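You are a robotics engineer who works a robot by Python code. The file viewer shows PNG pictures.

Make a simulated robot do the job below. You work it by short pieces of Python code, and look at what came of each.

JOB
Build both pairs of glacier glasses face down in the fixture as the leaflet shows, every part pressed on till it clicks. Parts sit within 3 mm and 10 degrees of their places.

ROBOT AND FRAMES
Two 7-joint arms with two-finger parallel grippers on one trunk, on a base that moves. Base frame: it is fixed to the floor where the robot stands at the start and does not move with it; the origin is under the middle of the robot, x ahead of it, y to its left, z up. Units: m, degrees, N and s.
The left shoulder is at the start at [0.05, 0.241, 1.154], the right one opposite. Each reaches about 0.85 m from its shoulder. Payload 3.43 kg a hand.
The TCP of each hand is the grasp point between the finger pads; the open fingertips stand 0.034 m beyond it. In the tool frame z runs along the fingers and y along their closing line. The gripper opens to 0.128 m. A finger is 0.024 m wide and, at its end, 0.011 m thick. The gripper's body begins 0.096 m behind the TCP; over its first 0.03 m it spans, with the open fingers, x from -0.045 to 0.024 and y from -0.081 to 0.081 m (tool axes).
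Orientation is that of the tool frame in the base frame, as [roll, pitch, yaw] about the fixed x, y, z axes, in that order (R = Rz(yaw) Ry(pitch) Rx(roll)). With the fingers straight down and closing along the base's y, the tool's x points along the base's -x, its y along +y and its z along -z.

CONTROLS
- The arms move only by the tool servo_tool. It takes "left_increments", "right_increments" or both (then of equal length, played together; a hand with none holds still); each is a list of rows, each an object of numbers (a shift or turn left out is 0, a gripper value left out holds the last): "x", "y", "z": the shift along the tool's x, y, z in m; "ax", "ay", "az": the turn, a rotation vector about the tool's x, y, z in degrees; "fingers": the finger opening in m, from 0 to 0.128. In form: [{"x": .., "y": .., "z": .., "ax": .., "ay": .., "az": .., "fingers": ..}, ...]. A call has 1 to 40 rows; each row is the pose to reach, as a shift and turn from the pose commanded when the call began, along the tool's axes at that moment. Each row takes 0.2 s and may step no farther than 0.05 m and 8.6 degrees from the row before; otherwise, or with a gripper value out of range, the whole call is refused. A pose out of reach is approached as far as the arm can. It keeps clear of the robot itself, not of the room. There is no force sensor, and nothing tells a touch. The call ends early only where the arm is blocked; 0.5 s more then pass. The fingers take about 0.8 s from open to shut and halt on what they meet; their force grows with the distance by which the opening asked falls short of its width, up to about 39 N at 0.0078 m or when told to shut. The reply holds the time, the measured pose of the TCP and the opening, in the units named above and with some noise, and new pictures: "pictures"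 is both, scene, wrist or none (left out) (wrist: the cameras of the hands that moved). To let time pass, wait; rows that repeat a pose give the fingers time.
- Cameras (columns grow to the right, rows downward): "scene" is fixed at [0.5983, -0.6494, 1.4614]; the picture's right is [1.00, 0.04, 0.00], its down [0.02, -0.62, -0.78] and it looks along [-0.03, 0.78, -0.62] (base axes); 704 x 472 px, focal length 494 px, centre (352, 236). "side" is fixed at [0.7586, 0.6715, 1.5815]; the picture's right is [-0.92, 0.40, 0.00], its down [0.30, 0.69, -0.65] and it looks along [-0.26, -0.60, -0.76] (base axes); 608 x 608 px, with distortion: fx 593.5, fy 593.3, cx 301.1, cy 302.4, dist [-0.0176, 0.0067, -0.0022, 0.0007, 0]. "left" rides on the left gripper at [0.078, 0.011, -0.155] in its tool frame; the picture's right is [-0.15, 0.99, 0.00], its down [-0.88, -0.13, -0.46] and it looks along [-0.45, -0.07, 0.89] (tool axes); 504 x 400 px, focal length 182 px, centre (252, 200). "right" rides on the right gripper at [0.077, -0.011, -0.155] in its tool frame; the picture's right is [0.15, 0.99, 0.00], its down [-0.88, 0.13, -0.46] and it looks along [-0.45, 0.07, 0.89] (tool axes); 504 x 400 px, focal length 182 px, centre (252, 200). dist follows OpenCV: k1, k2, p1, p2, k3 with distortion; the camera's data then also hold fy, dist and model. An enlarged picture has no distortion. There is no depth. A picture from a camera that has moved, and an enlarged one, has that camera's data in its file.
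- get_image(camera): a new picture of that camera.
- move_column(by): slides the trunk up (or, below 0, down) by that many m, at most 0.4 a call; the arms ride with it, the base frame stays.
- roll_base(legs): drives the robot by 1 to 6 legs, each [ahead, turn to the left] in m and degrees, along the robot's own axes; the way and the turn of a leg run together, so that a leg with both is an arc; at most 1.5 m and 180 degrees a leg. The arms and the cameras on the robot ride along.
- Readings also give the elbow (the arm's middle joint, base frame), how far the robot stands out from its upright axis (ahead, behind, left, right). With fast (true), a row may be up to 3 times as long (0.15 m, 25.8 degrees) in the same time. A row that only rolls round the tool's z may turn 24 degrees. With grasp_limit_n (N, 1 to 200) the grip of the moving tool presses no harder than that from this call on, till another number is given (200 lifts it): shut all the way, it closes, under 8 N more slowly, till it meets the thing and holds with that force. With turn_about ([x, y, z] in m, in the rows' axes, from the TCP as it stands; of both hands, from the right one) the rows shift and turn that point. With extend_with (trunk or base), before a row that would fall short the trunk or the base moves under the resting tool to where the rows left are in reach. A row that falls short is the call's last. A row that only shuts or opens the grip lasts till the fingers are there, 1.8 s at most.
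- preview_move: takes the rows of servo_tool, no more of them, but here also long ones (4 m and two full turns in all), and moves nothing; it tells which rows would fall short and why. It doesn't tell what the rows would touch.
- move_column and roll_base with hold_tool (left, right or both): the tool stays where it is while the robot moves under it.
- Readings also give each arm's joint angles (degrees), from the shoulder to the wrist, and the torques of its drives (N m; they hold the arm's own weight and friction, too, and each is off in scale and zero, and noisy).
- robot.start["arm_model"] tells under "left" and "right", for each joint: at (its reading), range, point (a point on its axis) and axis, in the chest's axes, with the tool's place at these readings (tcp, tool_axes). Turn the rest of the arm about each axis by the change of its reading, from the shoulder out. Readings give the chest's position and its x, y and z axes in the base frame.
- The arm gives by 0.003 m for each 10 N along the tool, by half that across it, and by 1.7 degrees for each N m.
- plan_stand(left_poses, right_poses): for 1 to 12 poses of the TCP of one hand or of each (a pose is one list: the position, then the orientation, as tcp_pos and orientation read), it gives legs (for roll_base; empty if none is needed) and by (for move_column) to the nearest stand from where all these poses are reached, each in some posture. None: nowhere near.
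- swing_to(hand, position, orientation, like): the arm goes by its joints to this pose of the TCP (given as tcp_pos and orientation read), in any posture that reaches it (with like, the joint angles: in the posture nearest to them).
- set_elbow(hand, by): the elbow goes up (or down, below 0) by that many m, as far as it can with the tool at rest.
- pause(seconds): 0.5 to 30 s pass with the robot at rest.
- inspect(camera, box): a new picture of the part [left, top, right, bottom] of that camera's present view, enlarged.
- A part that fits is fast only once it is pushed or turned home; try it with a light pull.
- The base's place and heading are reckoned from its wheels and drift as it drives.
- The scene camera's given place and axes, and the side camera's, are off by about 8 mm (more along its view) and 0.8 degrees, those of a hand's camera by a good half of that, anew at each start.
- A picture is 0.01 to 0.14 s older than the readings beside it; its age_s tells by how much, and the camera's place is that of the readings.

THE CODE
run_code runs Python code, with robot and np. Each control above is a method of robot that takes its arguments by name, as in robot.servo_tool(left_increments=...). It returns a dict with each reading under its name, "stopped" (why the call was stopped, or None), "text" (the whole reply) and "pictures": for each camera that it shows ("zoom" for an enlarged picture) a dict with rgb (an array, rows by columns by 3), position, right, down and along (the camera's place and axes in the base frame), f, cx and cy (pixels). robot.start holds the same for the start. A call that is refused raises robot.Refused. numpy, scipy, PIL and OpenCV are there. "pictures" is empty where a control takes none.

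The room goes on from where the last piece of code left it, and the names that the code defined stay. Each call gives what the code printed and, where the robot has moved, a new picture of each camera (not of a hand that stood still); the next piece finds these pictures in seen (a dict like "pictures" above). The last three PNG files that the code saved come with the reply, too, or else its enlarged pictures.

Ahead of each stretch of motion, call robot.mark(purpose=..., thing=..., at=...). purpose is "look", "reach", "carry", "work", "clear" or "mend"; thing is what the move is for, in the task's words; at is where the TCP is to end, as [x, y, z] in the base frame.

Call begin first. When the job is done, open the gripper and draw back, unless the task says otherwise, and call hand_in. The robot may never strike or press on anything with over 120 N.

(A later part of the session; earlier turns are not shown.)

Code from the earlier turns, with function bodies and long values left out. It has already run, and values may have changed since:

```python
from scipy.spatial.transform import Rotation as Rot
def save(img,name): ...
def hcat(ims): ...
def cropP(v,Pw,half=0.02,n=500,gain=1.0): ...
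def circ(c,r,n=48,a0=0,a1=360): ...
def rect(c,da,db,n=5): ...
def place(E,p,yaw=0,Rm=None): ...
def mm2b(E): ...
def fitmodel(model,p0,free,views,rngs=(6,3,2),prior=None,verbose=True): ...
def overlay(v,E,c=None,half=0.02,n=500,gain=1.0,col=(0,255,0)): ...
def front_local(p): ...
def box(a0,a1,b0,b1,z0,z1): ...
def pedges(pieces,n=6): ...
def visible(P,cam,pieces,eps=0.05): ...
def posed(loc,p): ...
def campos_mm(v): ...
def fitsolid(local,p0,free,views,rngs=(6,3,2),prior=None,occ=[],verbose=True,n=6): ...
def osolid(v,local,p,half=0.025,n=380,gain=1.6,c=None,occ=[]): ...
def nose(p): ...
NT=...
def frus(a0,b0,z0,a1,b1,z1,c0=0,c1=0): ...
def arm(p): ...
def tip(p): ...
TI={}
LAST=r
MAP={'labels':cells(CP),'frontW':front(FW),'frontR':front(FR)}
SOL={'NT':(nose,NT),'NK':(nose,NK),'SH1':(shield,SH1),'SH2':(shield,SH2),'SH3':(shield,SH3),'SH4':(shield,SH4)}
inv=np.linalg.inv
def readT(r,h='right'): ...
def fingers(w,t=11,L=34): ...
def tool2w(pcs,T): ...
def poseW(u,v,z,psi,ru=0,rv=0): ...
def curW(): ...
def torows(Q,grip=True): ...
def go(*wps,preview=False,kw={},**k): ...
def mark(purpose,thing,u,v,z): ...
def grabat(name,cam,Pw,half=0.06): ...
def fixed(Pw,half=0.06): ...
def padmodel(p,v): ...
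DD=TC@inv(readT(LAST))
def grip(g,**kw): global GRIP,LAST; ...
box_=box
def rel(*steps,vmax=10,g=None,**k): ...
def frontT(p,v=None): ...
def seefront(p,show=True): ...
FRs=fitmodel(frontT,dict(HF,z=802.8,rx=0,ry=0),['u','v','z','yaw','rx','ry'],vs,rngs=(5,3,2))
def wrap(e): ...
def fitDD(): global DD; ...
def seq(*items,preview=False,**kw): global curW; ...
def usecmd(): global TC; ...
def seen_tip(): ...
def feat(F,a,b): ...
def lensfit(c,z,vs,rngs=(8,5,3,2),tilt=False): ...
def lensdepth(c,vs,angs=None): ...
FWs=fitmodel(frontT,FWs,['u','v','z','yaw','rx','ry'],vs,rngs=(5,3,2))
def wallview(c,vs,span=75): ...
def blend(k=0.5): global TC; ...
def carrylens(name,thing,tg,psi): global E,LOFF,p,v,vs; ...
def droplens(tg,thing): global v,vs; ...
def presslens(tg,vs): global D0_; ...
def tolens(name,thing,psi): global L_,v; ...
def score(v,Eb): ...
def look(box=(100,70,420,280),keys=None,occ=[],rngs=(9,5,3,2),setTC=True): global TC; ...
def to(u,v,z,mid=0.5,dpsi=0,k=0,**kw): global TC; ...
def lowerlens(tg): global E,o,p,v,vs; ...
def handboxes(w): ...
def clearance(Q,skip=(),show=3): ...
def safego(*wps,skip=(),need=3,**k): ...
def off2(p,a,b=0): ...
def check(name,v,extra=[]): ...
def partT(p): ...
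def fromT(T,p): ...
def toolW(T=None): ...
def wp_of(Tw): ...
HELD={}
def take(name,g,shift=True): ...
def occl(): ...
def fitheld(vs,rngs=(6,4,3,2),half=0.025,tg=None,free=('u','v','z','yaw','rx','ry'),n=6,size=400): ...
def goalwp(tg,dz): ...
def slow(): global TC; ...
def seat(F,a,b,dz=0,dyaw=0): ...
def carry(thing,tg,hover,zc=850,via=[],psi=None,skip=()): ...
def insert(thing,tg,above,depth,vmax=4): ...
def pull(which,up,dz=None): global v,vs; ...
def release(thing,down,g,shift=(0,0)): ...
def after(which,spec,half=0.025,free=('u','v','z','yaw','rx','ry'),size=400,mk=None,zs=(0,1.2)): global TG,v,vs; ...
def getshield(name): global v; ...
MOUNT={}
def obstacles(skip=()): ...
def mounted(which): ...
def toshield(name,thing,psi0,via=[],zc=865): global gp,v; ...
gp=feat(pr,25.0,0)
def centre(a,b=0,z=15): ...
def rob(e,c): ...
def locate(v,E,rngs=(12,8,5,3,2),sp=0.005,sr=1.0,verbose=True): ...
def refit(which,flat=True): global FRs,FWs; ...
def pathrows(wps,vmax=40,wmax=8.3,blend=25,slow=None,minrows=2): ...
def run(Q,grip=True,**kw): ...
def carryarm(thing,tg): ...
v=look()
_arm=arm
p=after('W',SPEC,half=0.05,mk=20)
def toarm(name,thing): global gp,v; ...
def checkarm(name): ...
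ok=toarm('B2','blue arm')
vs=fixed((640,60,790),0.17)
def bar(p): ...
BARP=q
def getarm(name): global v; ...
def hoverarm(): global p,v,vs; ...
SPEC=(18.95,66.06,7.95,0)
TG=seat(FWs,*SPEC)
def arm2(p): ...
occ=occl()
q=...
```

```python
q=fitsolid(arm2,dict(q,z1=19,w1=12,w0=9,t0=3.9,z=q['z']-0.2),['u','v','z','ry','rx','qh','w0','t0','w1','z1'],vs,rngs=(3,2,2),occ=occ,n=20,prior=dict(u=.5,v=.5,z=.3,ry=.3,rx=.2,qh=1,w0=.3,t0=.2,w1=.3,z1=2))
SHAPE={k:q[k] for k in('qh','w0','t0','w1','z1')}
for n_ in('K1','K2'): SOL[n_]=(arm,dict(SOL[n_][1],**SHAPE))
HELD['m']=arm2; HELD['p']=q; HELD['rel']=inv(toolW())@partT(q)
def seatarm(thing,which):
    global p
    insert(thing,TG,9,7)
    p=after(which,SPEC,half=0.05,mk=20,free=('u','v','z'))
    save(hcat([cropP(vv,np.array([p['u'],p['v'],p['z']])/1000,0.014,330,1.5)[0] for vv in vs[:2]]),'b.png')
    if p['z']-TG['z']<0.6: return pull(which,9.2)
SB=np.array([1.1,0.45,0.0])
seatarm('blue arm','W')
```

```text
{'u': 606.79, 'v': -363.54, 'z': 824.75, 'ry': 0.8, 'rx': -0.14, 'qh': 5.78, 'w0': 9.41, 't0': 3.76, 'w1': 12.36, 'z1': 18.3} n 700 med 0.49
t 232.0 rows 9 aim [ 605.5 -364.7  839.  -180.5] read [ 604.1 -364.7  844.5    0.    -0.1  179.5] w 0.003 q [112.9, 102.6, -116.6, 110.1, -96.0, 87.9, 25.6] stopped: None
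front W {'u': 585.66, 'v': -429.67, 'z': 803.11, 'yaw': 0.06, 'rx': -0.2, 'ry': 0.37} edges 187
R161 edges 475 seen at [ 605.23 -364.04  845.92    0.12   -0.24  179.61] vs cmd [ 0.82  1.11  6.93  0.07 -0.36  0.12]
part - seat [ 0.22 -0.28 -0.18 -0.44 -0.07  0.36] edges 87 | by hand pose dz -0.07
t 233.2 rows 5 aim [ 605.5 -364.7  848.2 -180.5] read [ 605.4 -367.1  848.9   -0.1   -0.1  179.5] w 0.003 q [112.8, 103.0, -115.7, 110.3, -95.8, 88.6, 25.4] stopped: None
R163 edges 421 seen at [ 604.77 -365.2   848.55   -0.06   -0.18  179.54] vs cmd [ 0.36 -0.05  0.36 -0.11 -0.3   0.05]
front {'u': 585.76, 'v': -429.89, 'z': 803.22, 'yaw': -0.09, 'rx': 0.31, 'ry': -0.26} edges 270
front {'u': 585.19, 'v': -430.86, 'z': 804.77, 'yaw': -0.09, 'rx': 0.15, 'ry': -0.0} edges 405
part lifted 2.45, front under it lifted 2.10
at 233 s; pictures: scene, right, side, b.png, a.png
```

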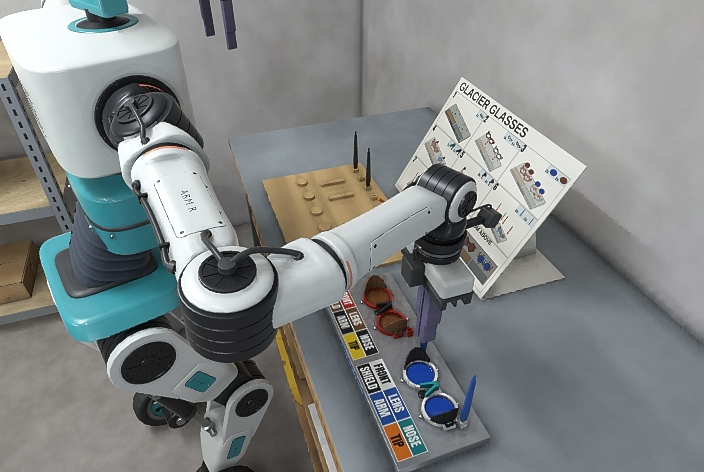

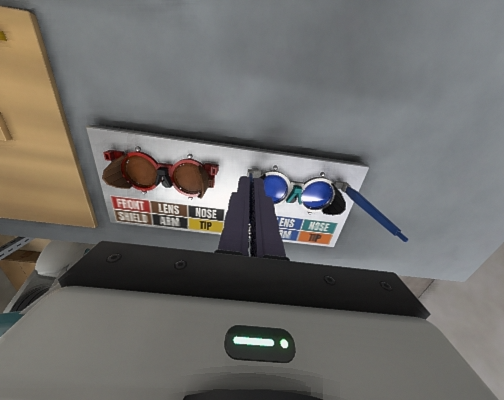

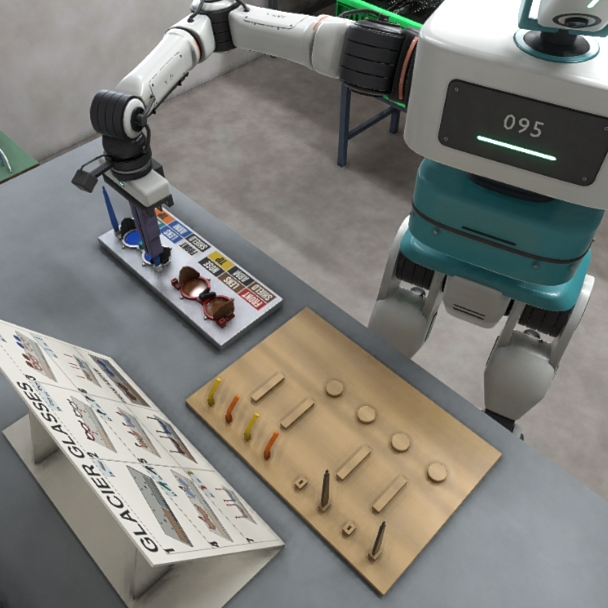

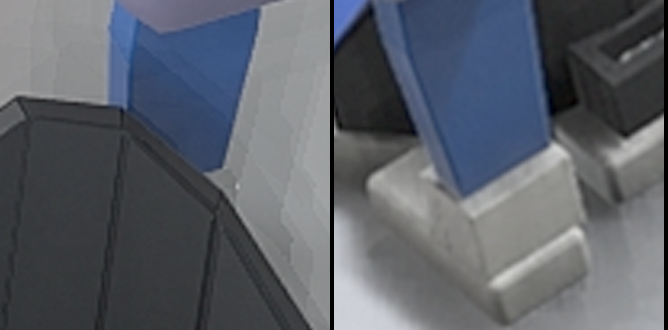

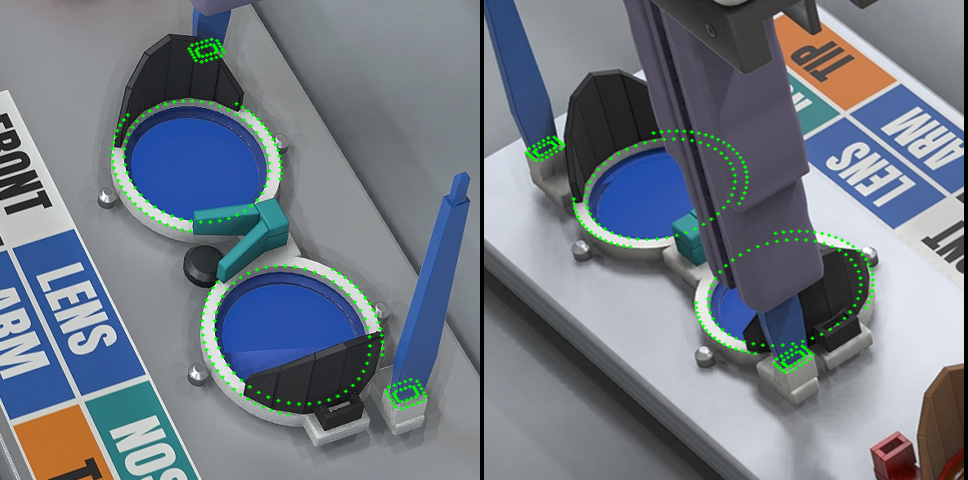

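```python
release('blue arm',2.1,14,shift=(0.1,0.1)); mounted('W')
def asm_local(which):
    pcs=[]
    for k,(m,p_,wh,spec) in MOUNT.items():
        if wh==which: pcs+=posed((arm if m is arm2 else m)(p_),dict(u=spec[0],v=spec[1],z=spec[2],yaw=spec[3]))
    pcs+=posed(nose(NT),dict(u=9,v=0,z=0,yaw=0))
    return pcs
def asm_edges(which,F,vv,occ=[]):
    pcs=asm_local(which); E=np.vstack([front_local(F),pedges(pcs,2)]); T=partT(F)
    Ew=place(E,T[:3,3],Rm=T[:3,:3]); ok=visible(Ew[:,:3],campos_mm(vv),[h@T[:3,:3].T+T[:3,3] for h in pcs]+occ)
    return E[ok]
def handocc():
    T=DD@readT(LAST); return tool2w(fingers(LAST['right_gripper_width']*1000+1)+[box_(-47,26,-83,83,-200,-92)],T)
def asmfit(which,vs,starts,free):
    F=FWs if which=='W' else FRs; occ=handocc(); EL={vv:asm_edges(which,starts[0],vv,occ) for vv in vs}
    def model(p,vv): T=partT(p); return place(EL[vv],T[:3,3],Rm=T[:3,:3])
    out=[]
    for p0 in starts:
        q=fitmodel(model,p0,free,vs,rngs=(5,3,2),verbose=False); out.append((sum(score(vv,mm2b(model(q,vv))) for vv in vs),q))
    sc,q=max(out,key=lambda x:x[0])
    q=fitmodel(model,q,['u','v','z','yaw','rx','ry'],vs,rngs=(2,2),verbose=False)
    return q,sum(score(vv,mm2b(model(q,vv))) for vv in vs),sum(len(e) for e in EL.values()),model
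def refit(which):
    global FWs,FRs
    F=FWs if which=='W' else FRs; v0=-430.6 if which=='W' else -250.6
    vs=fixed((595,v0,835),0.105); F0=dict(F,z=802.84,rx=0,ry=0)
    starts=[F0]+[dict(F0,u=585.33+du,v=v0+dv,yaw=0) for du,dv in((0,0),(0,1),(0,-1),(0.7,0),(-0.7,0))]
    F,sc,n,_=asmfit(which,vs,starts,['u','v','yaw']); MAP['seat'+which]=frontT(F)
    print('front',which,{k:round(float(F[k]),2) for k in('u','v','z','yaw','rx','ry')},'edges %d/%d'%(sc,n))
    if which=='W': FWs=F
    else: FRs=F
    return vs
def pull(which,up):
    global v,vs
    rel((0,0,up),vmax=6)
    v=look(setTC=False,keys=[k for k in MAP if k!='seat'+which]+list(SOL))
    F=FWs if which=='W' else FRs
    vs=fixed((595,F['v'],835),0.105)
    lift=fromT(toolW()@HELD['rel'],HELD['p'])['z']-TG['z']
    q,sc,n,model=asmfit(which,vs,[dict(F,z=802.84+z0,rx=0,ry=0,v=F['v']+dv) for z0 in(0,lift/2,lift) for dv in(0,-0.7,0.7)],['u','v','z','yaw','rx','ry'])
    loc=inv(partT(dict(F,z=802.84,rx=0,ry=0)))@np.array([TG['u'],TG['v'],TG['z'],1]); zs=(partT(q)@loc)[2]-TG['z']
    print('front',{k:round(float(q[k]),2) for k in('u','v','z','yaw','rx','ry')},'edges %d/%d'%(sc,n),'| part lifted %.2f, front under it lifted %.2f'%(lift,zs))
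    save(hcat([overlay(vv,model(q,vv),(595,F['v'],835),0.095,480,1.2) for vv in vs]),'a.png')
    return lift,zs,q
assert toarm('K1','black arm')
getarm('K1')
SPEC=(18.95,-66.06,7.95,0); TG=seat(FRs,*SPEC)
carryarm('black arm',TG); hoverarm()
```

```text
t 234.5 rows 4 aim [ 605.6 -364.6  846.1 -180.5] read [ 604.8 -364.7  846.3   -0.1   -0.1  179.5] w 0.0137 q [112.6, 102.8, -116.0, 110.3, -95.8, 88.1, 25.6] stopped: None
clear [('mSH4', (12.9, [607.0, -365.0, 846.0, -181.0])), ('K1', (13.7, [678.0, 149.0, 832.0, -180.0])), ('Y1', (24.9, [656.0, -110.0, 851.0, -180.0]))]
clear [('mB2', (3.6, [610.0, -365.0, 846.0, -181.0]))]
t 238.9 rows 20 aim [ 678.   149.1  832.  -180. ] read [677.2 148.6 831.6   0.1  -0.3 179.9] w 0.0137 q [96.4, 12.0, -110.5, 74.1, -78.1, 73.6, 75.6] stopped: None
front R {'u': 585.39, 'v': -251.04, 'z': 803.0, 'yaw': -0.26, 'rx': 0.06, 'ry': -0.17} edges 632/924
front W {'u': 585.64, 'v': -430.02, 'z': 802.95, 'yaw': -0.14, 'rx': -0.07, 'ry': 0.03} edges 635/996
R167 edges 218 seen at [677.65 148.42 831.89   0.06  -0.11 179.99] vs cmd [-0.15 -0.62 -0.51  0.06 -0.11 -0.01]
{'u': 708.13, 'v': 149.08, 'rx': 0.1, 'ry': 0.04} n 651 med 0.47
match 0.81 hand off [-30.47  -0.66]
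t 240.6 rows 7 aim [ 708.   149.1  831.3 -180. ] read [706.4 150.2 831.9  -0.   -0.2 179.9] w 0.0137 q [94.9, 10.0, -109.8, 65.4, -77.2, 75.1, 69.3] stopped: None
R169 edges 245 seen at [707.15 150.11 831.81   0.01  -0.1  179.98] vs cmd [-0.9   0.63  0.01  0.04 -0.17 -0.02]
{'u': 708.18, 'v': 149.06, 'rx': 0.06, 'ry': 0.05} n 414 med 0.47
match 0.79 hand off [-1.04  1.06]
grip 0 t 241.4 read [706.6 149.6 831.8   0.1  -0.2 179.9] w 0.0029 None
clear [('mSH1', (25.2, [603.0, -317.0, 860.0, -180.0])), ('mB2', (26.2, [603.0, -317.0, 864.0, -180.0])), ('holders', (37.1, [708.0, 150.0, 834.0, -180.0]))]
t 246.4 rows 23 aim [ 602.9 -317.2  860.1 -180.3] read [ 602.  -318.4  859.2    0.1   -0.3  179.9] w 0.0029 q [111.7, 98.7, -114.6, 116.3, -94.2, 88.9, 34.7] stopped: None
R171 edges 559 seen at [ 602.61 -317.12  859.62    0.09   -0.3   179.97] vs cmd [-0.11  0.17 -0.88  0.09 -0.1   0.23]
{'u': 603.63, 'v': -316.99, 'z': 824.34, 'ry': 0.32} n 465 med 0.51
part - seat [-0.41  0.2  13.55  0.23]
at 246 s; pictures: scene, right, side, a.png
```

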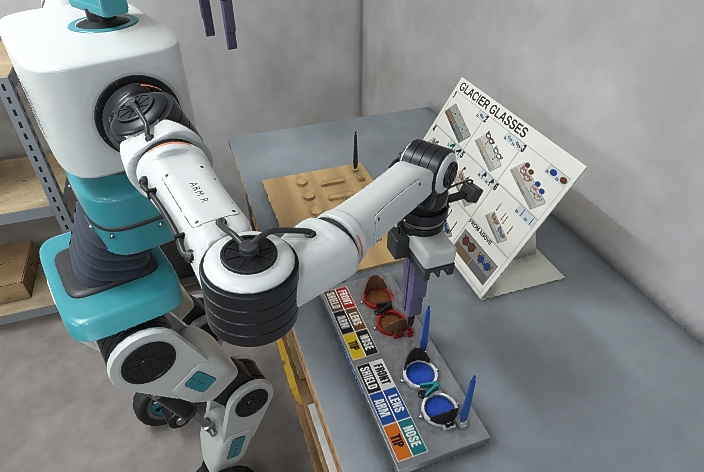

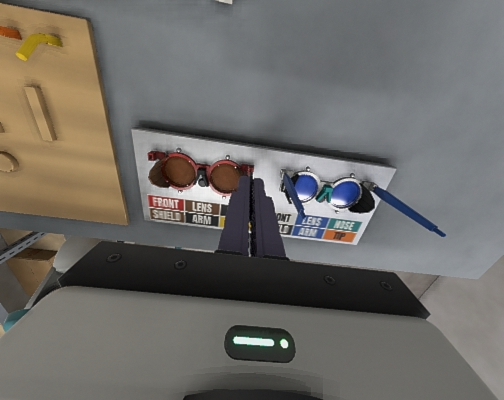

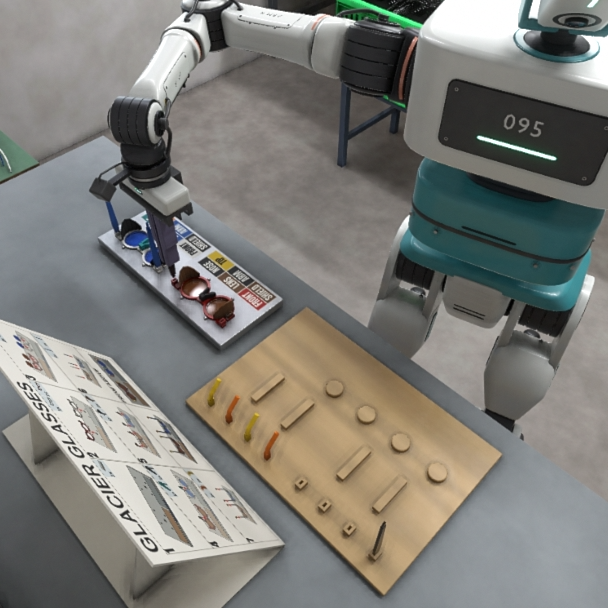

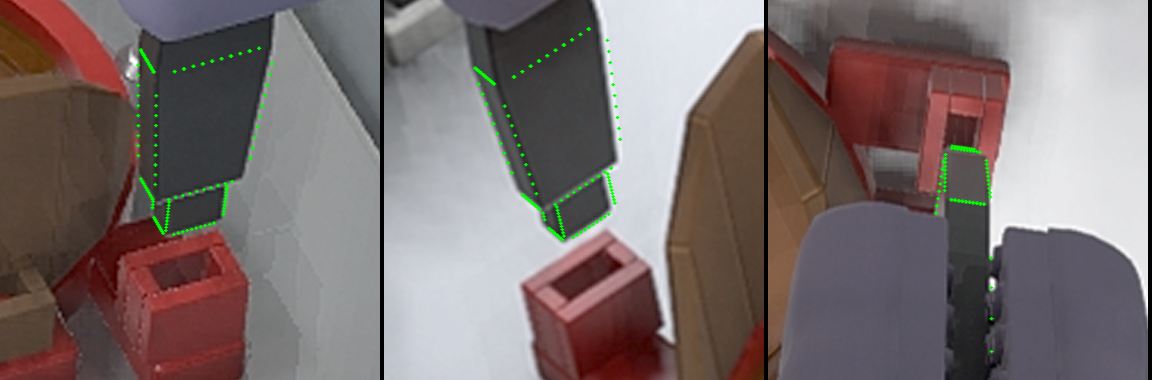

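```python
SB=np.array([0.45,0.2,0.0])
res_=seatarm('black arm','R')
```

```text
t 248.3 rows 9 aim [ 602.8 -317.4  839.1 -180.3] read [ 603.8 -318.3  846.     0.4   -0.3  179.9] w 0.0029 q [109.8, 98.0, -115.9, 115.6, -95.2, 86.1, 34.9] stopped: None
front R {'u': 585.31, 'v': -251.35, 'z': 803.42, 'yaw': -0.51, 'rx': 0.41, 'ry': 0.43} edges 544/915
R174 edges 557 seen at [ 602.86 -317.43  846.21    0.42   -0.33  179.99] vs cmd [ 0.5   0.13  7.15  0.42 -0.35  0.25]
part - seat [ 0.12  0.05  0.14  0.5  -0.42  0.35] edges 116 | by hand pose dz 0.15
t 249.8 rows 5 aim [ 602.8 -317.4  848.3 -180.3] read [ 602.4 -318.1  849.8    0.    -0.2  179.9] w 0.0029 q [109.9, 98.5, -115.1, 115.9, -94.8, 86.6, 34.7] stopped: None
R176 edges 371 seen at [ 603.08 -317.56  848.68    0.05   -0.29  179.94] vs cmd [ 0.71 -0.    0.42  0.05 -0.31  0.2 ]
front {'u': 585.9, 'v': -251.14, 'z': 802.96, 'yaw': -0.52, 'rx': 0.01, 'ry': -0.25} edges 612/917 | part lifted 2.61, front under it lifted 0.20
at 250 s; pictures: scene, right, side, b.png, a.png
```

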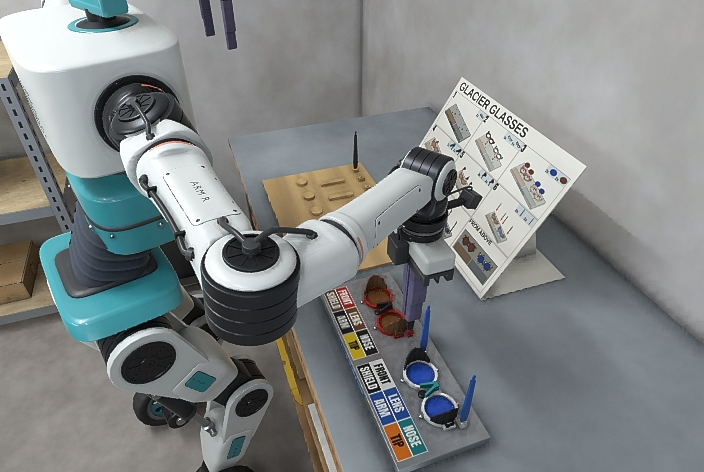

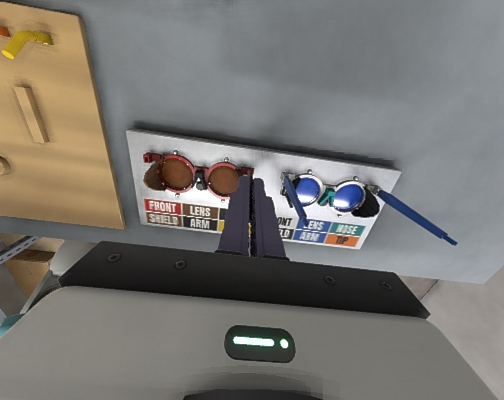

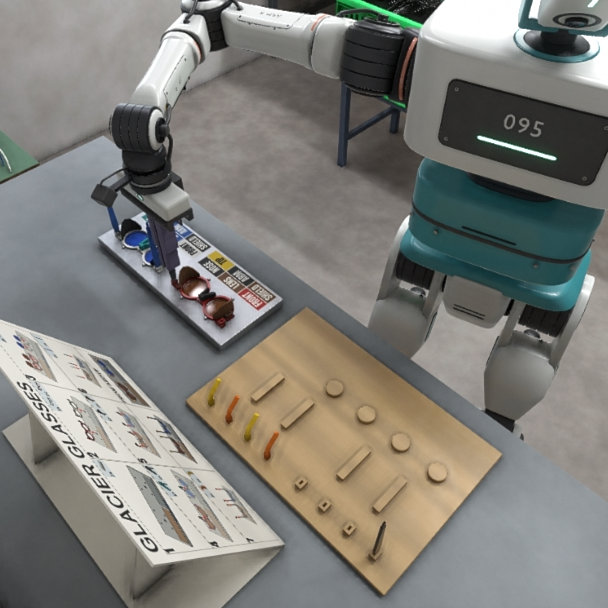

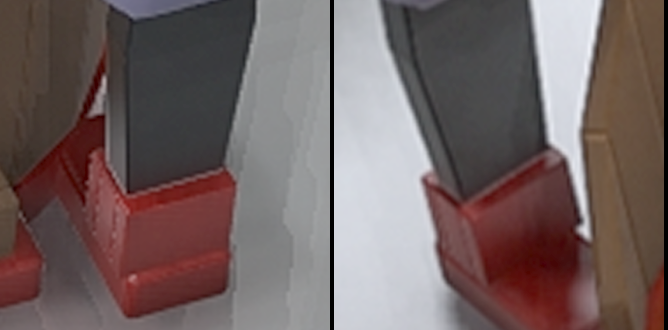

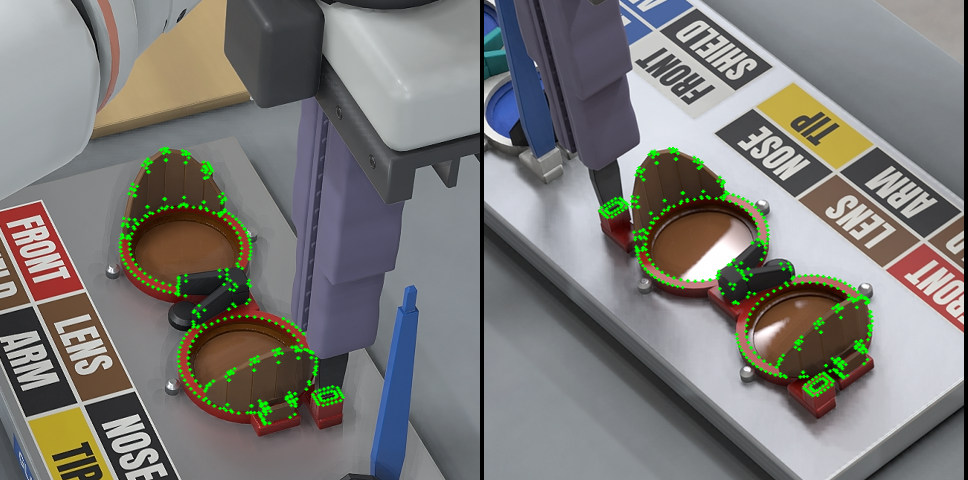

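```python
FRs=res_[2]; MAP['seatR']=frontT(FRs); TG=seat(FRs,*SPEC)
vs=fixed((TG['u'],TG['v'],830),0.05)+[v]
p=fitheld(vs,tg=TG,half=0.04,rngs=(3,2),n=14,free=('u','v','z','ry'))
save(hcat([cropP(vv,np.array([TG['u'],TG['v'],TG['z']])/1000,0.014,330,1.5)[0] for vv in vs]),'a.png')
```

```text
{'u': 603.99, 'v': -317.43, 'z': 813.32, 'ry': 0.38} n 443 med 0.48
part - seat [-0.26 -0.06  2.53  0.46]
at 250 s; pictures: a.png
```

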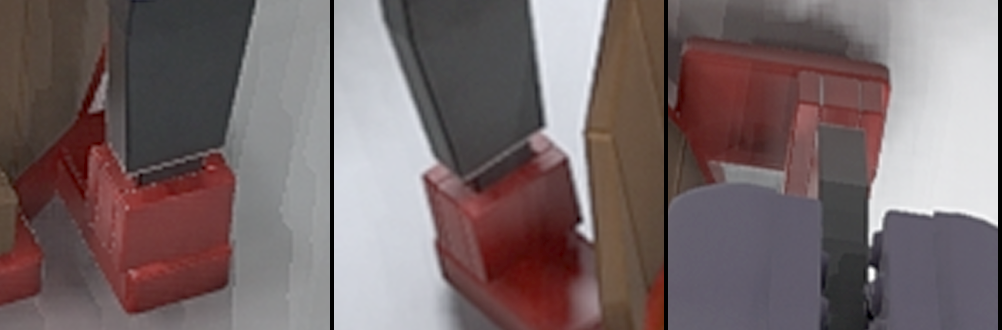

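```python
mark('mend','black arm',TG['u'],TG['v'],846)
rel((0,0,8.5),vmax=5)
vsf=refit('R'); TG=seat(FRs,*SPEC); hoverarm()
def seatarm(thing,which,depth=7):
    global p
    insert(thing,TG,8.5,depth)
    p=after(which,SPEC,half=0.05,mk=20,free=('u','v','z'))
    save(hcat([cropP(vv,np.array([p['u'],p['v'],p['z']])/1000,0.014,330,1.5)[0] for vv in vs[:2]]),'b.png')
    if p['z']-TG['z']<0.6: return pull(which,depth+2.2)
SB=np.array([0.55,0.1,0.0])
res_=seatarm('black arm','R',9)
```

```text
t 251.1 rows 5 aim [ 602.8 -317.4  856.8 -180.3] read [ 603.5 -318.   858.3    0.    -0.2  179.9] w 0.0029 q [110.3, 98.6, -113.8, 116.1, -94.2, 88.2, 34.7] stopped: None
front R {'u': 585.9, 'v': -251.16, 'z': 802.95, 'yaw': -0.54, 'rx': 0.05, 'ry': -0.3} edges 616/923
R180 edges 560 seen at [ 603.31 -317.3   857.31    0.05   -0.23  179.95] vs cmd [ 0.94  0.27  0.55  0.05 -0.25  0.2 ]
{'u': 604.39, 'v': -317.13, 'z': 822.17, 'ry': 0.28} n 467 med 0.53
part - seat [ 0.17  0.27 11.38  0.49]
t 252.9 rows 8 aim [ 603.  -317.6  836.9 -180.5] read [ 603.  -317.4  846.2    0.2   -0.3  179.5] w 0.0029 q [108.6, 98.1, -114.8, 115.6, -95.0, 85.7, 35.2] stopped: None
front R {'u': 585.5, 'v': -251.1, 'z': 803.45, 'yaw': -0.65, 'rx': 0.71, 'ry': 0.21} edges 529/908
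R183 edges 512 seen at [ 602.76 -317.26  845.77    0.13   -0.37  179.46] vs cmd [ 0.35  0.43  8.84  0.13 -0.41 -0.  ]
part - seat [-0.    0.22 -0.16  0.1  -0.13  0.41] edges 114 | by hand pose dz -0.16
t 254.1 rows 5 aim [ 603.  -317.6  848.1 -180.5] read [ 603.5 -318.1  847.9    0.1   -0.3  179.4] w 0.0029 q [114.0, 98.8, -118.8, 116.0, -95.4, 87.3, 35.2] stopped: None
R185 edges 367 seen at [ 602.8  -317.3   848.23    0.15   -0.23  179.48] vs cmd [ 0.39  0.39  0.11  0.15 -0.28  0.02]
front {'u': 585.86, 'v': -251.12, 'z': 804.65, 'yaw': -0.84, 'rx': -0.23, 'ry': -0.39} edges 617/919 | part lifted 2.31, front under it lifted 2.20
at 254 s; pictures: scene, side, b.png, a.png
```

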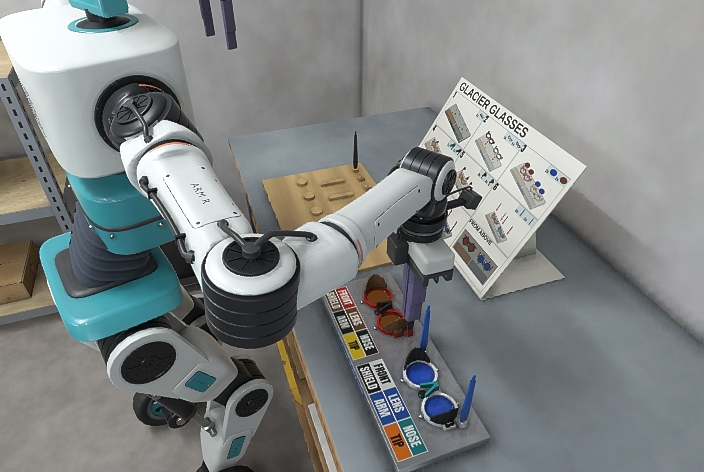

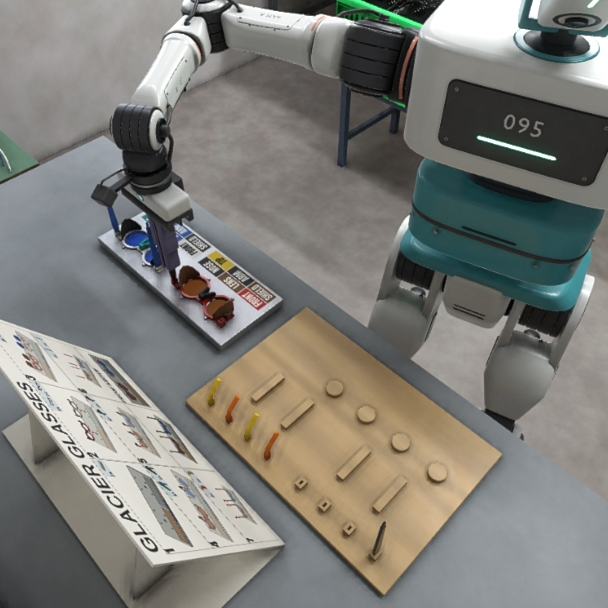

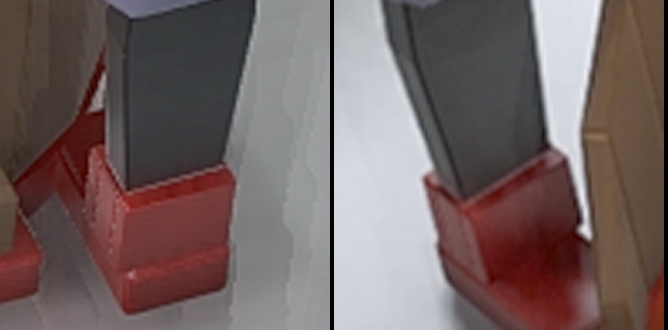

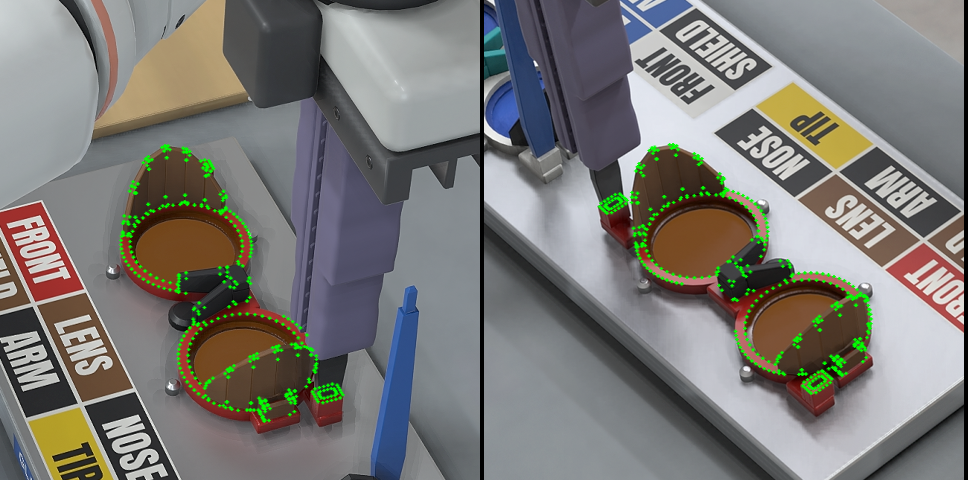

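```python
def release(thing,down,g,shift=(0,0),dpsi=0):
    c=curW(); mark('clear',thing,c[0]+50,c[1],c[2])
    seq(([(shift[0],shift[1],-down,dpsi)],dict(vmax=4)),g)
release('black arm',2.2,14,shift=(0.2,0.5),dpsi=0.6); mounted('R')
assert toarm('K2','black arm')
blend(0.6)
go(dict(u=gp[0]+2,v=gp[1],z=831.3),dict(z=872),preview=True)
```

```text
t 255.2 rows 4 aim [ 603.2 -317.1  845.9 -179.9] read [ 602.8 -316.   846.1   -0.    -0.2  179.9] w 0.0141 q [113.8, 98.5, -119.0, 116.0, -95.5, 86.8, 34.9] stopped: None
clear [('mSH1', (12.3, [605.0, -317.0, 846.0, -180.0])), ('K2', (13.7, [678.0, 239.0, 832.0, -180.0])), ('mB2', (19.3, [605.0, -317.0, 846.0, -180.0]))]
clear [('mK1', (4.6, [605.0, -317.0, 846.0, -180.0]))]
t 259.7 rows 21 aim [ 678.   239.3  832.  -180. ] read [ 677.5  238.3  833.     0.3   -0.4 -179.9] w 0.0141 q [92.5, -6.7, -109.3, 48.8, -74.7, 77.5, 69.7] stopped: None
front R {'u': 585.84, 'v': -250.26, 'z': 802.99, 'yaw': -0.3, 'rx': -0.01, 'ry': -0.08} edges 620/966
front W {'u': 585.64, 'v': -430.03, 'z': 802.96, 'yaw': -0.15, 'rx': -0.08, 'ry': 0.04} edges 613/996
R189 edges 175 seen at [677.62 238.66 834.62   0.17  -0.2  179.96] vs cmd [-0.18 -0.57  2.22  0.17 -0.2  -0.04]
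{'u': 708.17, 'v': 239.39, 'rx': 0.17, 'ry': -0.04} n 543 med 0.49
match 0.80 hand off [-30.56  -0.74]
6 every row is in reach
at 260 s; pictures: scene, right, side, a.png
```

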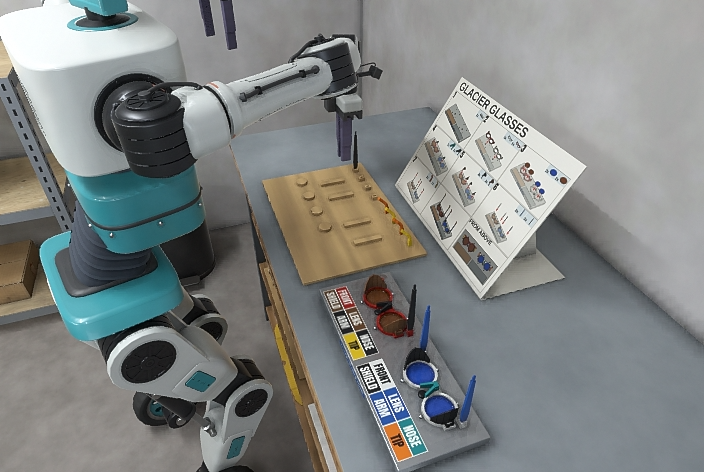

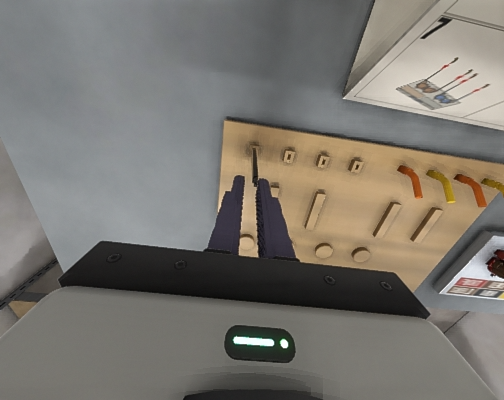

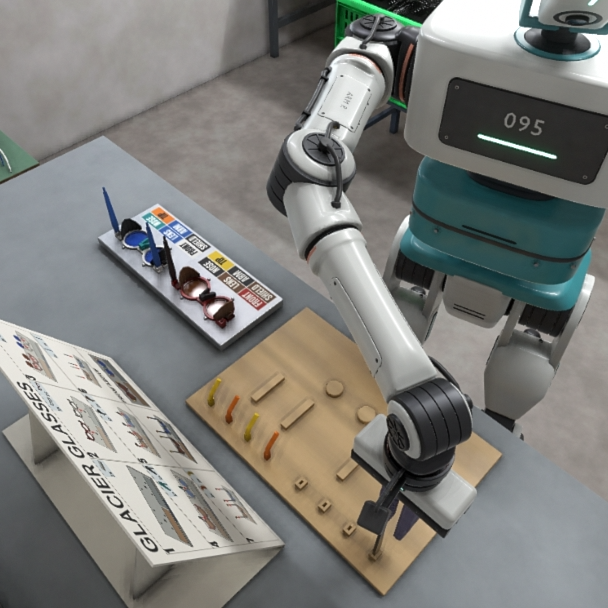

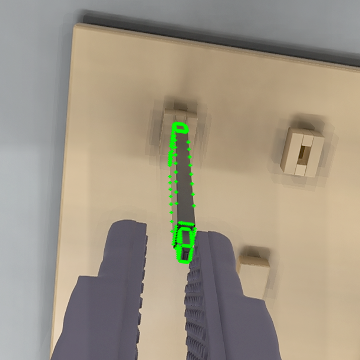

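```python
def getarm(name,k=0.3):
    global v
    blend(k); c=curW()
    go(dict(u=690,v=gp[1],z=831.3),dict(u=gp[0]-0.3,v=gp[1],z=831.3),vmax=9,blend=4)
    v=look(box=(80,30,430,280))
    if not checkarm(name): raise RuntimeError('arm not as expected')
    m,p=SOL[name]; SOL[name]=(arm2,dict(p,yaw=0,z=795.5))
    take(name,0)
    Rt=HELD['rel'][:3,:3]; yb=np.array([0,np.sign(Rt[1,1]),0.]); zb=Rt[:,2].copy(); zb[1]=0; zb/=np.linalg.norm(zb)
    HELD['rel'][:3,:3]=np.stack([np.cross(yb,zb),yb,zb],1); HELD['rel'][1,3]=0
getarm('K2')
SPEC=(18.95,66.06,7.95,0); TG=seat(FRs,*SPEC)
carryarm('black arm',TG); hoverarm()
```

```text
t 261.5 rows 7 aim [ 708.   239.3  831.3 -180. ] read [ 707.4  238.7  831.1    0.    -0.1 -180. ] w 0.0141 q [90.0, -10.8, -108.9, 35.4, -74.3, 79.4, 61.1] stopped: None
R191 edges 180 seen at [708.03 239.13 831.78   0.05  -0.13 179.94] vs cmd [ 0.12 -0.3   0.83  0.1  -0.19 -0.06]
{'u': 708.1, 'v': 239.38, 'rx': 0.17, 'ry': -0.01} n 413 med 0.48
match 0.71 hand off [-0.07 -0.25]
grip 0 t 262.0 read [ 707.4  238.7  831.     0.    -0.1 -180. ] w 0.003 None
clear [('mSH3', (25.4, [605.0, -184.0, 860.0, -180.0])), ('holders', (36.2, [708.0, 240.0, 833.0, -180.0])), ('O2', (47.0, [655.0, 52.0, 878.0, -180.0]))]
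t 266.8 rows 22 aim [ 605.  -184.3  860.1 -180.3] read [ 604.9 -185.1  859.4   -0.1   -0.5 -180. ] w 0.003 q [111.5, 77.6, -119.5, 122.7, -90.3, 80.6, 60.3] stopped: None
R193 edges 430 seen at [ 605.1  -184.01  860.05   -0.08   -0.55  179.98] vs cmd [ 0.35  0.39 -0.41 -0.08 -0.3   0.28]
{'u': 605.56, 'v': -183.79, 'z': 824.72, 'ry': 0.46} n 501 med 0.52
part - seat [ 0.42  0.51 13.93  0.28]
at 267 s; pictures: scene, right, side, a.png
```

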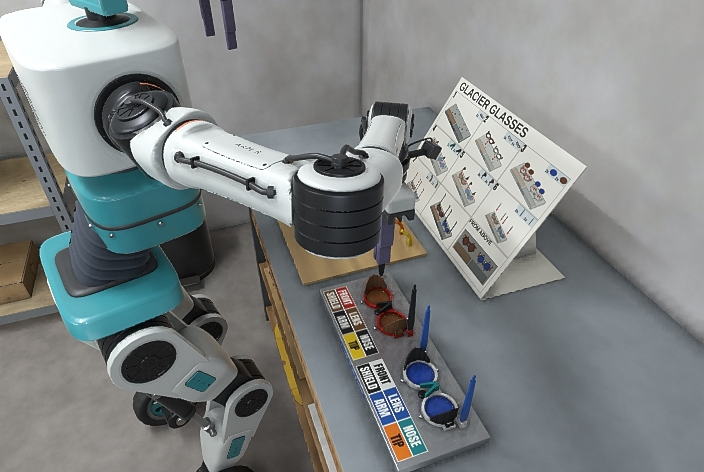

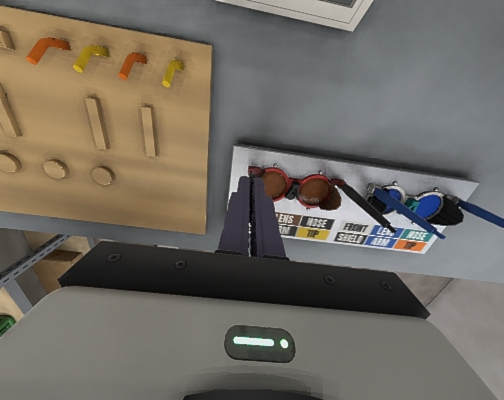

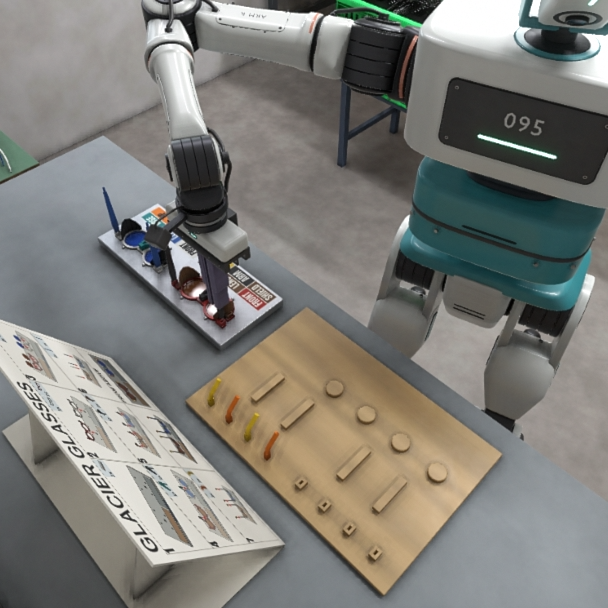

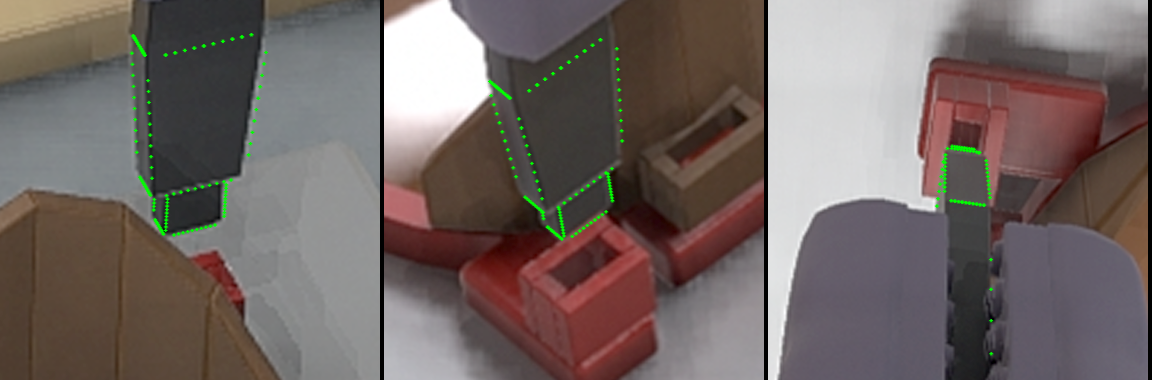

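```python
SB=np.array([0.45,0.45,0.0])
res_=seatarm('black arm','R',8.5)
```

```text
t 268.8 rows 9 aim [ 604.4 -184.5  837.6 -180.3] read [ 605.  -184.9  846.3    0.1   -0.3  179.6] w 0.003 q [109.2, 77.2, -120.1, 122.4, -92.3, 78.4, 61.1] stopped: None
front R {'u': 586.02, 'v': -249.16, 'z': 802.93, 'yaw': -0.04, 'rx': -0.34, 'ry': 0.14} edges 383/872
R196 edges 313 seen at [ 604.78 -184.24  845.95    0.17   -0.36  179.62] vs cmd [ 0.84  0.67  8.33  0.17 -0.27 -0.08]
part - seat [ 0.44 -1.04  0.25 -0.34 -0.17  0.27] edges 99 | by hand pose dz -0.17
t 270.1 rows 5 aim [ 604.4 -184.5  848.3 -180.3] read [ 604.4 -186.   850.     0.    -0.2  179.5] w 0.003 q [109.5, 77.8, -119.6, 122.8, -91.9, 79.2, 60.9] stopped: None
R198 edges 257 seen at [ 604.41 -185.55  848.77    0.02   -0.41  179.54] vs cmd [ 0.47 -0.64  0.45  0.02 -0.32 -0.15]
front {'u': 585.18, 'v': -250.98, 'z': 805.55, 'yaw': -0.67, 'rx': 0.06, 'ry': 0.09} edges 536/875 | part lifted 3.07, front under it lifted 2.75
at 270 s; pictures: scene, right, side, b.png, a.png
```

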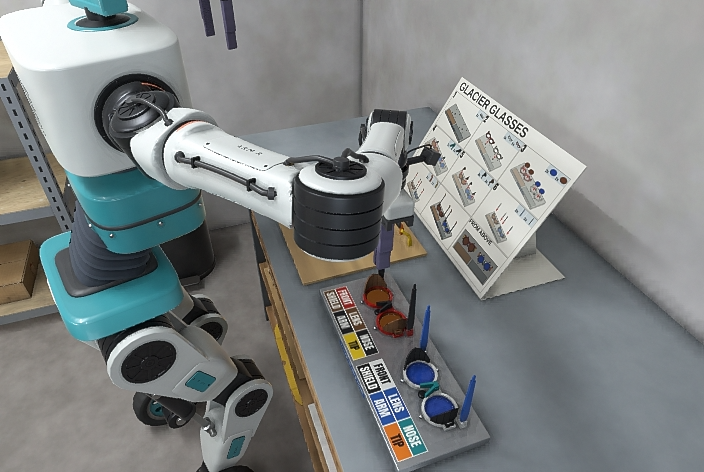

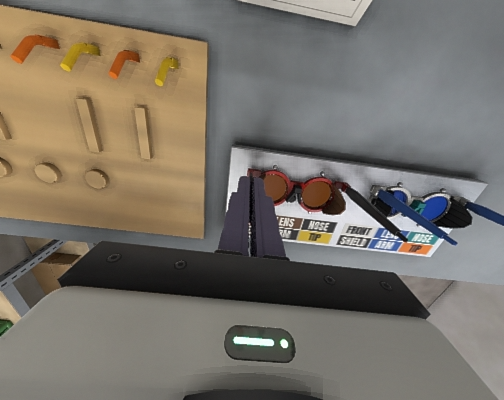

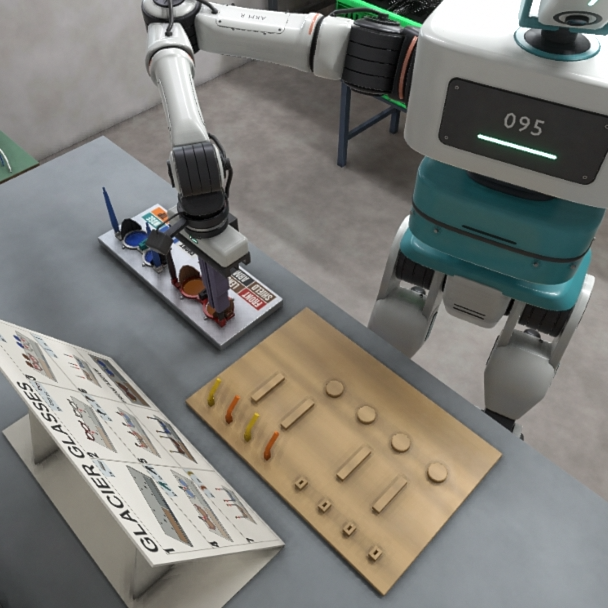

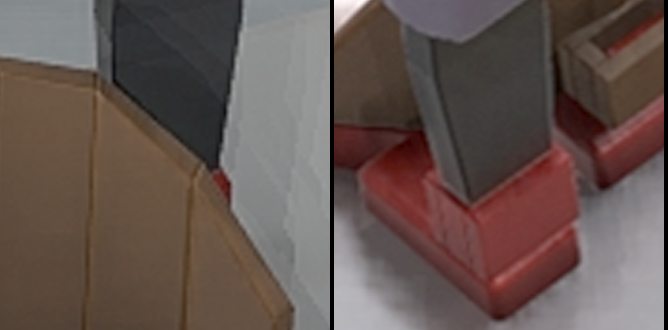

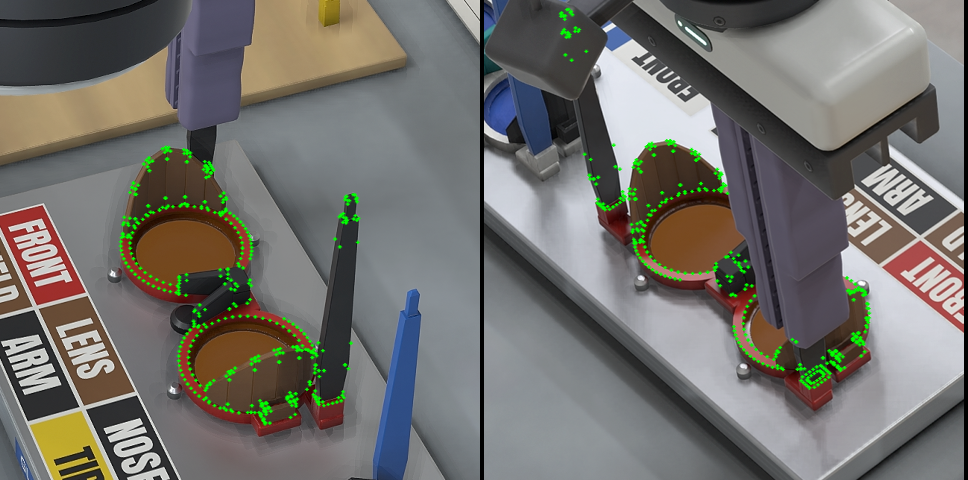

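```python
release('black arm',2.7,15,shift=(-0.4,0.3),dpsi=0.5); mounted('R')
def totip(name,thing,first):
    global v,gp
    p=SOL[name][1]; gp=np.array([p['u']-5,p['v']]); usecmd(); mark('reach',thing,*gp,794.7); c=curW()
    W=[dict(u=c[0]+first[0],z=c[2]+first[1],ru=c[4],rv=c[5],s=14),dict(u=gp[0]-8,v=gp[1]-8,z=885,psi=-180,g=16),dict(u=gp[0],v=gp[1],z=868),dict(z=843)]
    Q=pathrows(W,blend=22)
    own=[HELD['name']]+([ARMOF[HELD['name']]] if HELD['name'] in ARMOF else [])
    if clearance(Q,skip=own)<6: raise RuntimeError('close')
    if clearance(Q,skip=[k for k in list(SOL)+list(MOUNT) if k not in own],show=2)<2.5: raise RuntimeError('close2')
    run(Q,True)
    refit('R'); refit('W'); v=look(box=(80,30,430,280))
    return checktip(name)
def tubeend(p): return place(circ((0,0,0),3.4,16),(partT(p)@[-20.95,0,45.5,1])[:3],Rm=partT(p)[:3,:3]@Rot.from_euler('y',-TA,degrees=True).as_matrix())
def checktip(name):
    m,p=SOL[name]; occ=occl(); vs=fixed((p['u']-8,p['v'],812),0.05)+[v]
    q=fitsolid(m,p,['u','v'],vs,rngs=(3,2),occ=occ,n=10,prior=dict(u=.5,v=.5))
    d=np.hypot(q['u']-p['u'],q['v']-p['v']); print('shift %.2f'%d,'hand off',np.round(seen_tip()[:2]-[q['u']-5,q['v']],2))
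    ims=[]
    for vv in vs:
        pcs=posed(m(q),q); e=pedges(pcs,8); e=e[visible(e[:,:3],campos_mm(vv),pcs+occ)]
        ims.append(overlay(vv,np.vstack([e,tubeend(q)]),(p['u']-8,p['v'],812),0.034,380,1.2))
    save(hcat(ims),'a.png')
    return d<0.7 and abs(seen_tip()[1]-q['v'])<2
TA=40; ARMOF={}
for n_ in TI: SOL[n_]=(tip,dict(TI[n_],yaw=0))
ok=totip('Y1','yellow tip',(52,10)); print(ok)
```

```text
t 271.4 rows 4 aim [ 604.  -184.2  845.6 -179.8] read [ 604.3 -185.4  845.8   -0.2   -0.3 -180. ] w 0.0151 q [109.0, 77.6, -119.7, 122.9, -92.3, 78.6, 60.8] stopped: None
clear [('Y1', (8.9, [708.0, -86.0, 843.0, -180.0])), ('mSH3', (12.3, [606.0, -185.0, 846.0, -180.0])), ('O1', (20.0, [708.0, -86.0, 843.0, -180.0]))]
clear [('mK2', (4.0, [606.0, -185.0, 846.0, -180.0])), ('bars', (60.0, [708.0, -86.0, 843.0, -180.0]))]
t 274.1 rows 12 aim [ 708.3  -86.   843.  -180. ] read [ 707.5  -86.2  843.4   -0.1   -0.3 -179.9] w 0.0151 q [103.8, 49.5, -117.3, 95.9, -82.1, 72.8, 59.3] stopped: None
Traceback (most recent call last):
  File "code94", line 29, in refit
    F,sc,n,_=asmfit(which,vs,starts,['u','v','yaw']); MAP['seat'+which]=frontT(F)
             ~~~~~~^^^^^^^^^^^^^^^^^^^^^^^^^^^^^^^^^
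  File "code94", line 20, in asmfit
    q=fitmodel(model,p0,free,vs,rngs=(5,3,2),verbose=False); out.append((sum(score(vv,mm2b(model(q,vv))) for vv in vs),q))
  File "code10", line 34, in fitmodel
    obs={v:findedges(v,mm2b(model(p,v)),rng) for v in views}
           ~~~~~~~~~^^^^^^^^^^^^^^^^^^^^^^^^
  File "code10", line 24, in findedges
    prof=prof+cv2.remap(img,Q[...,0],Q[...,1],cv2.INTER_CUBIC).astype(float)/3
              ~~~~~~~~~^^^^^^^^^^^^^^^^^^^^^^^^^^^^^^^^^^^^^^^
cv2.error: OpenCV(4.12.0) /io/opencv/modules/imgproc/src/imgwarp.cpp:1703: error: (-215:Assertion failed) !_map1.empty() in function 'remap'
at 274 s; pictures: scene, right, side, 2408_zoom.png, 2409_zoom.png, 2410_zoom.png
```

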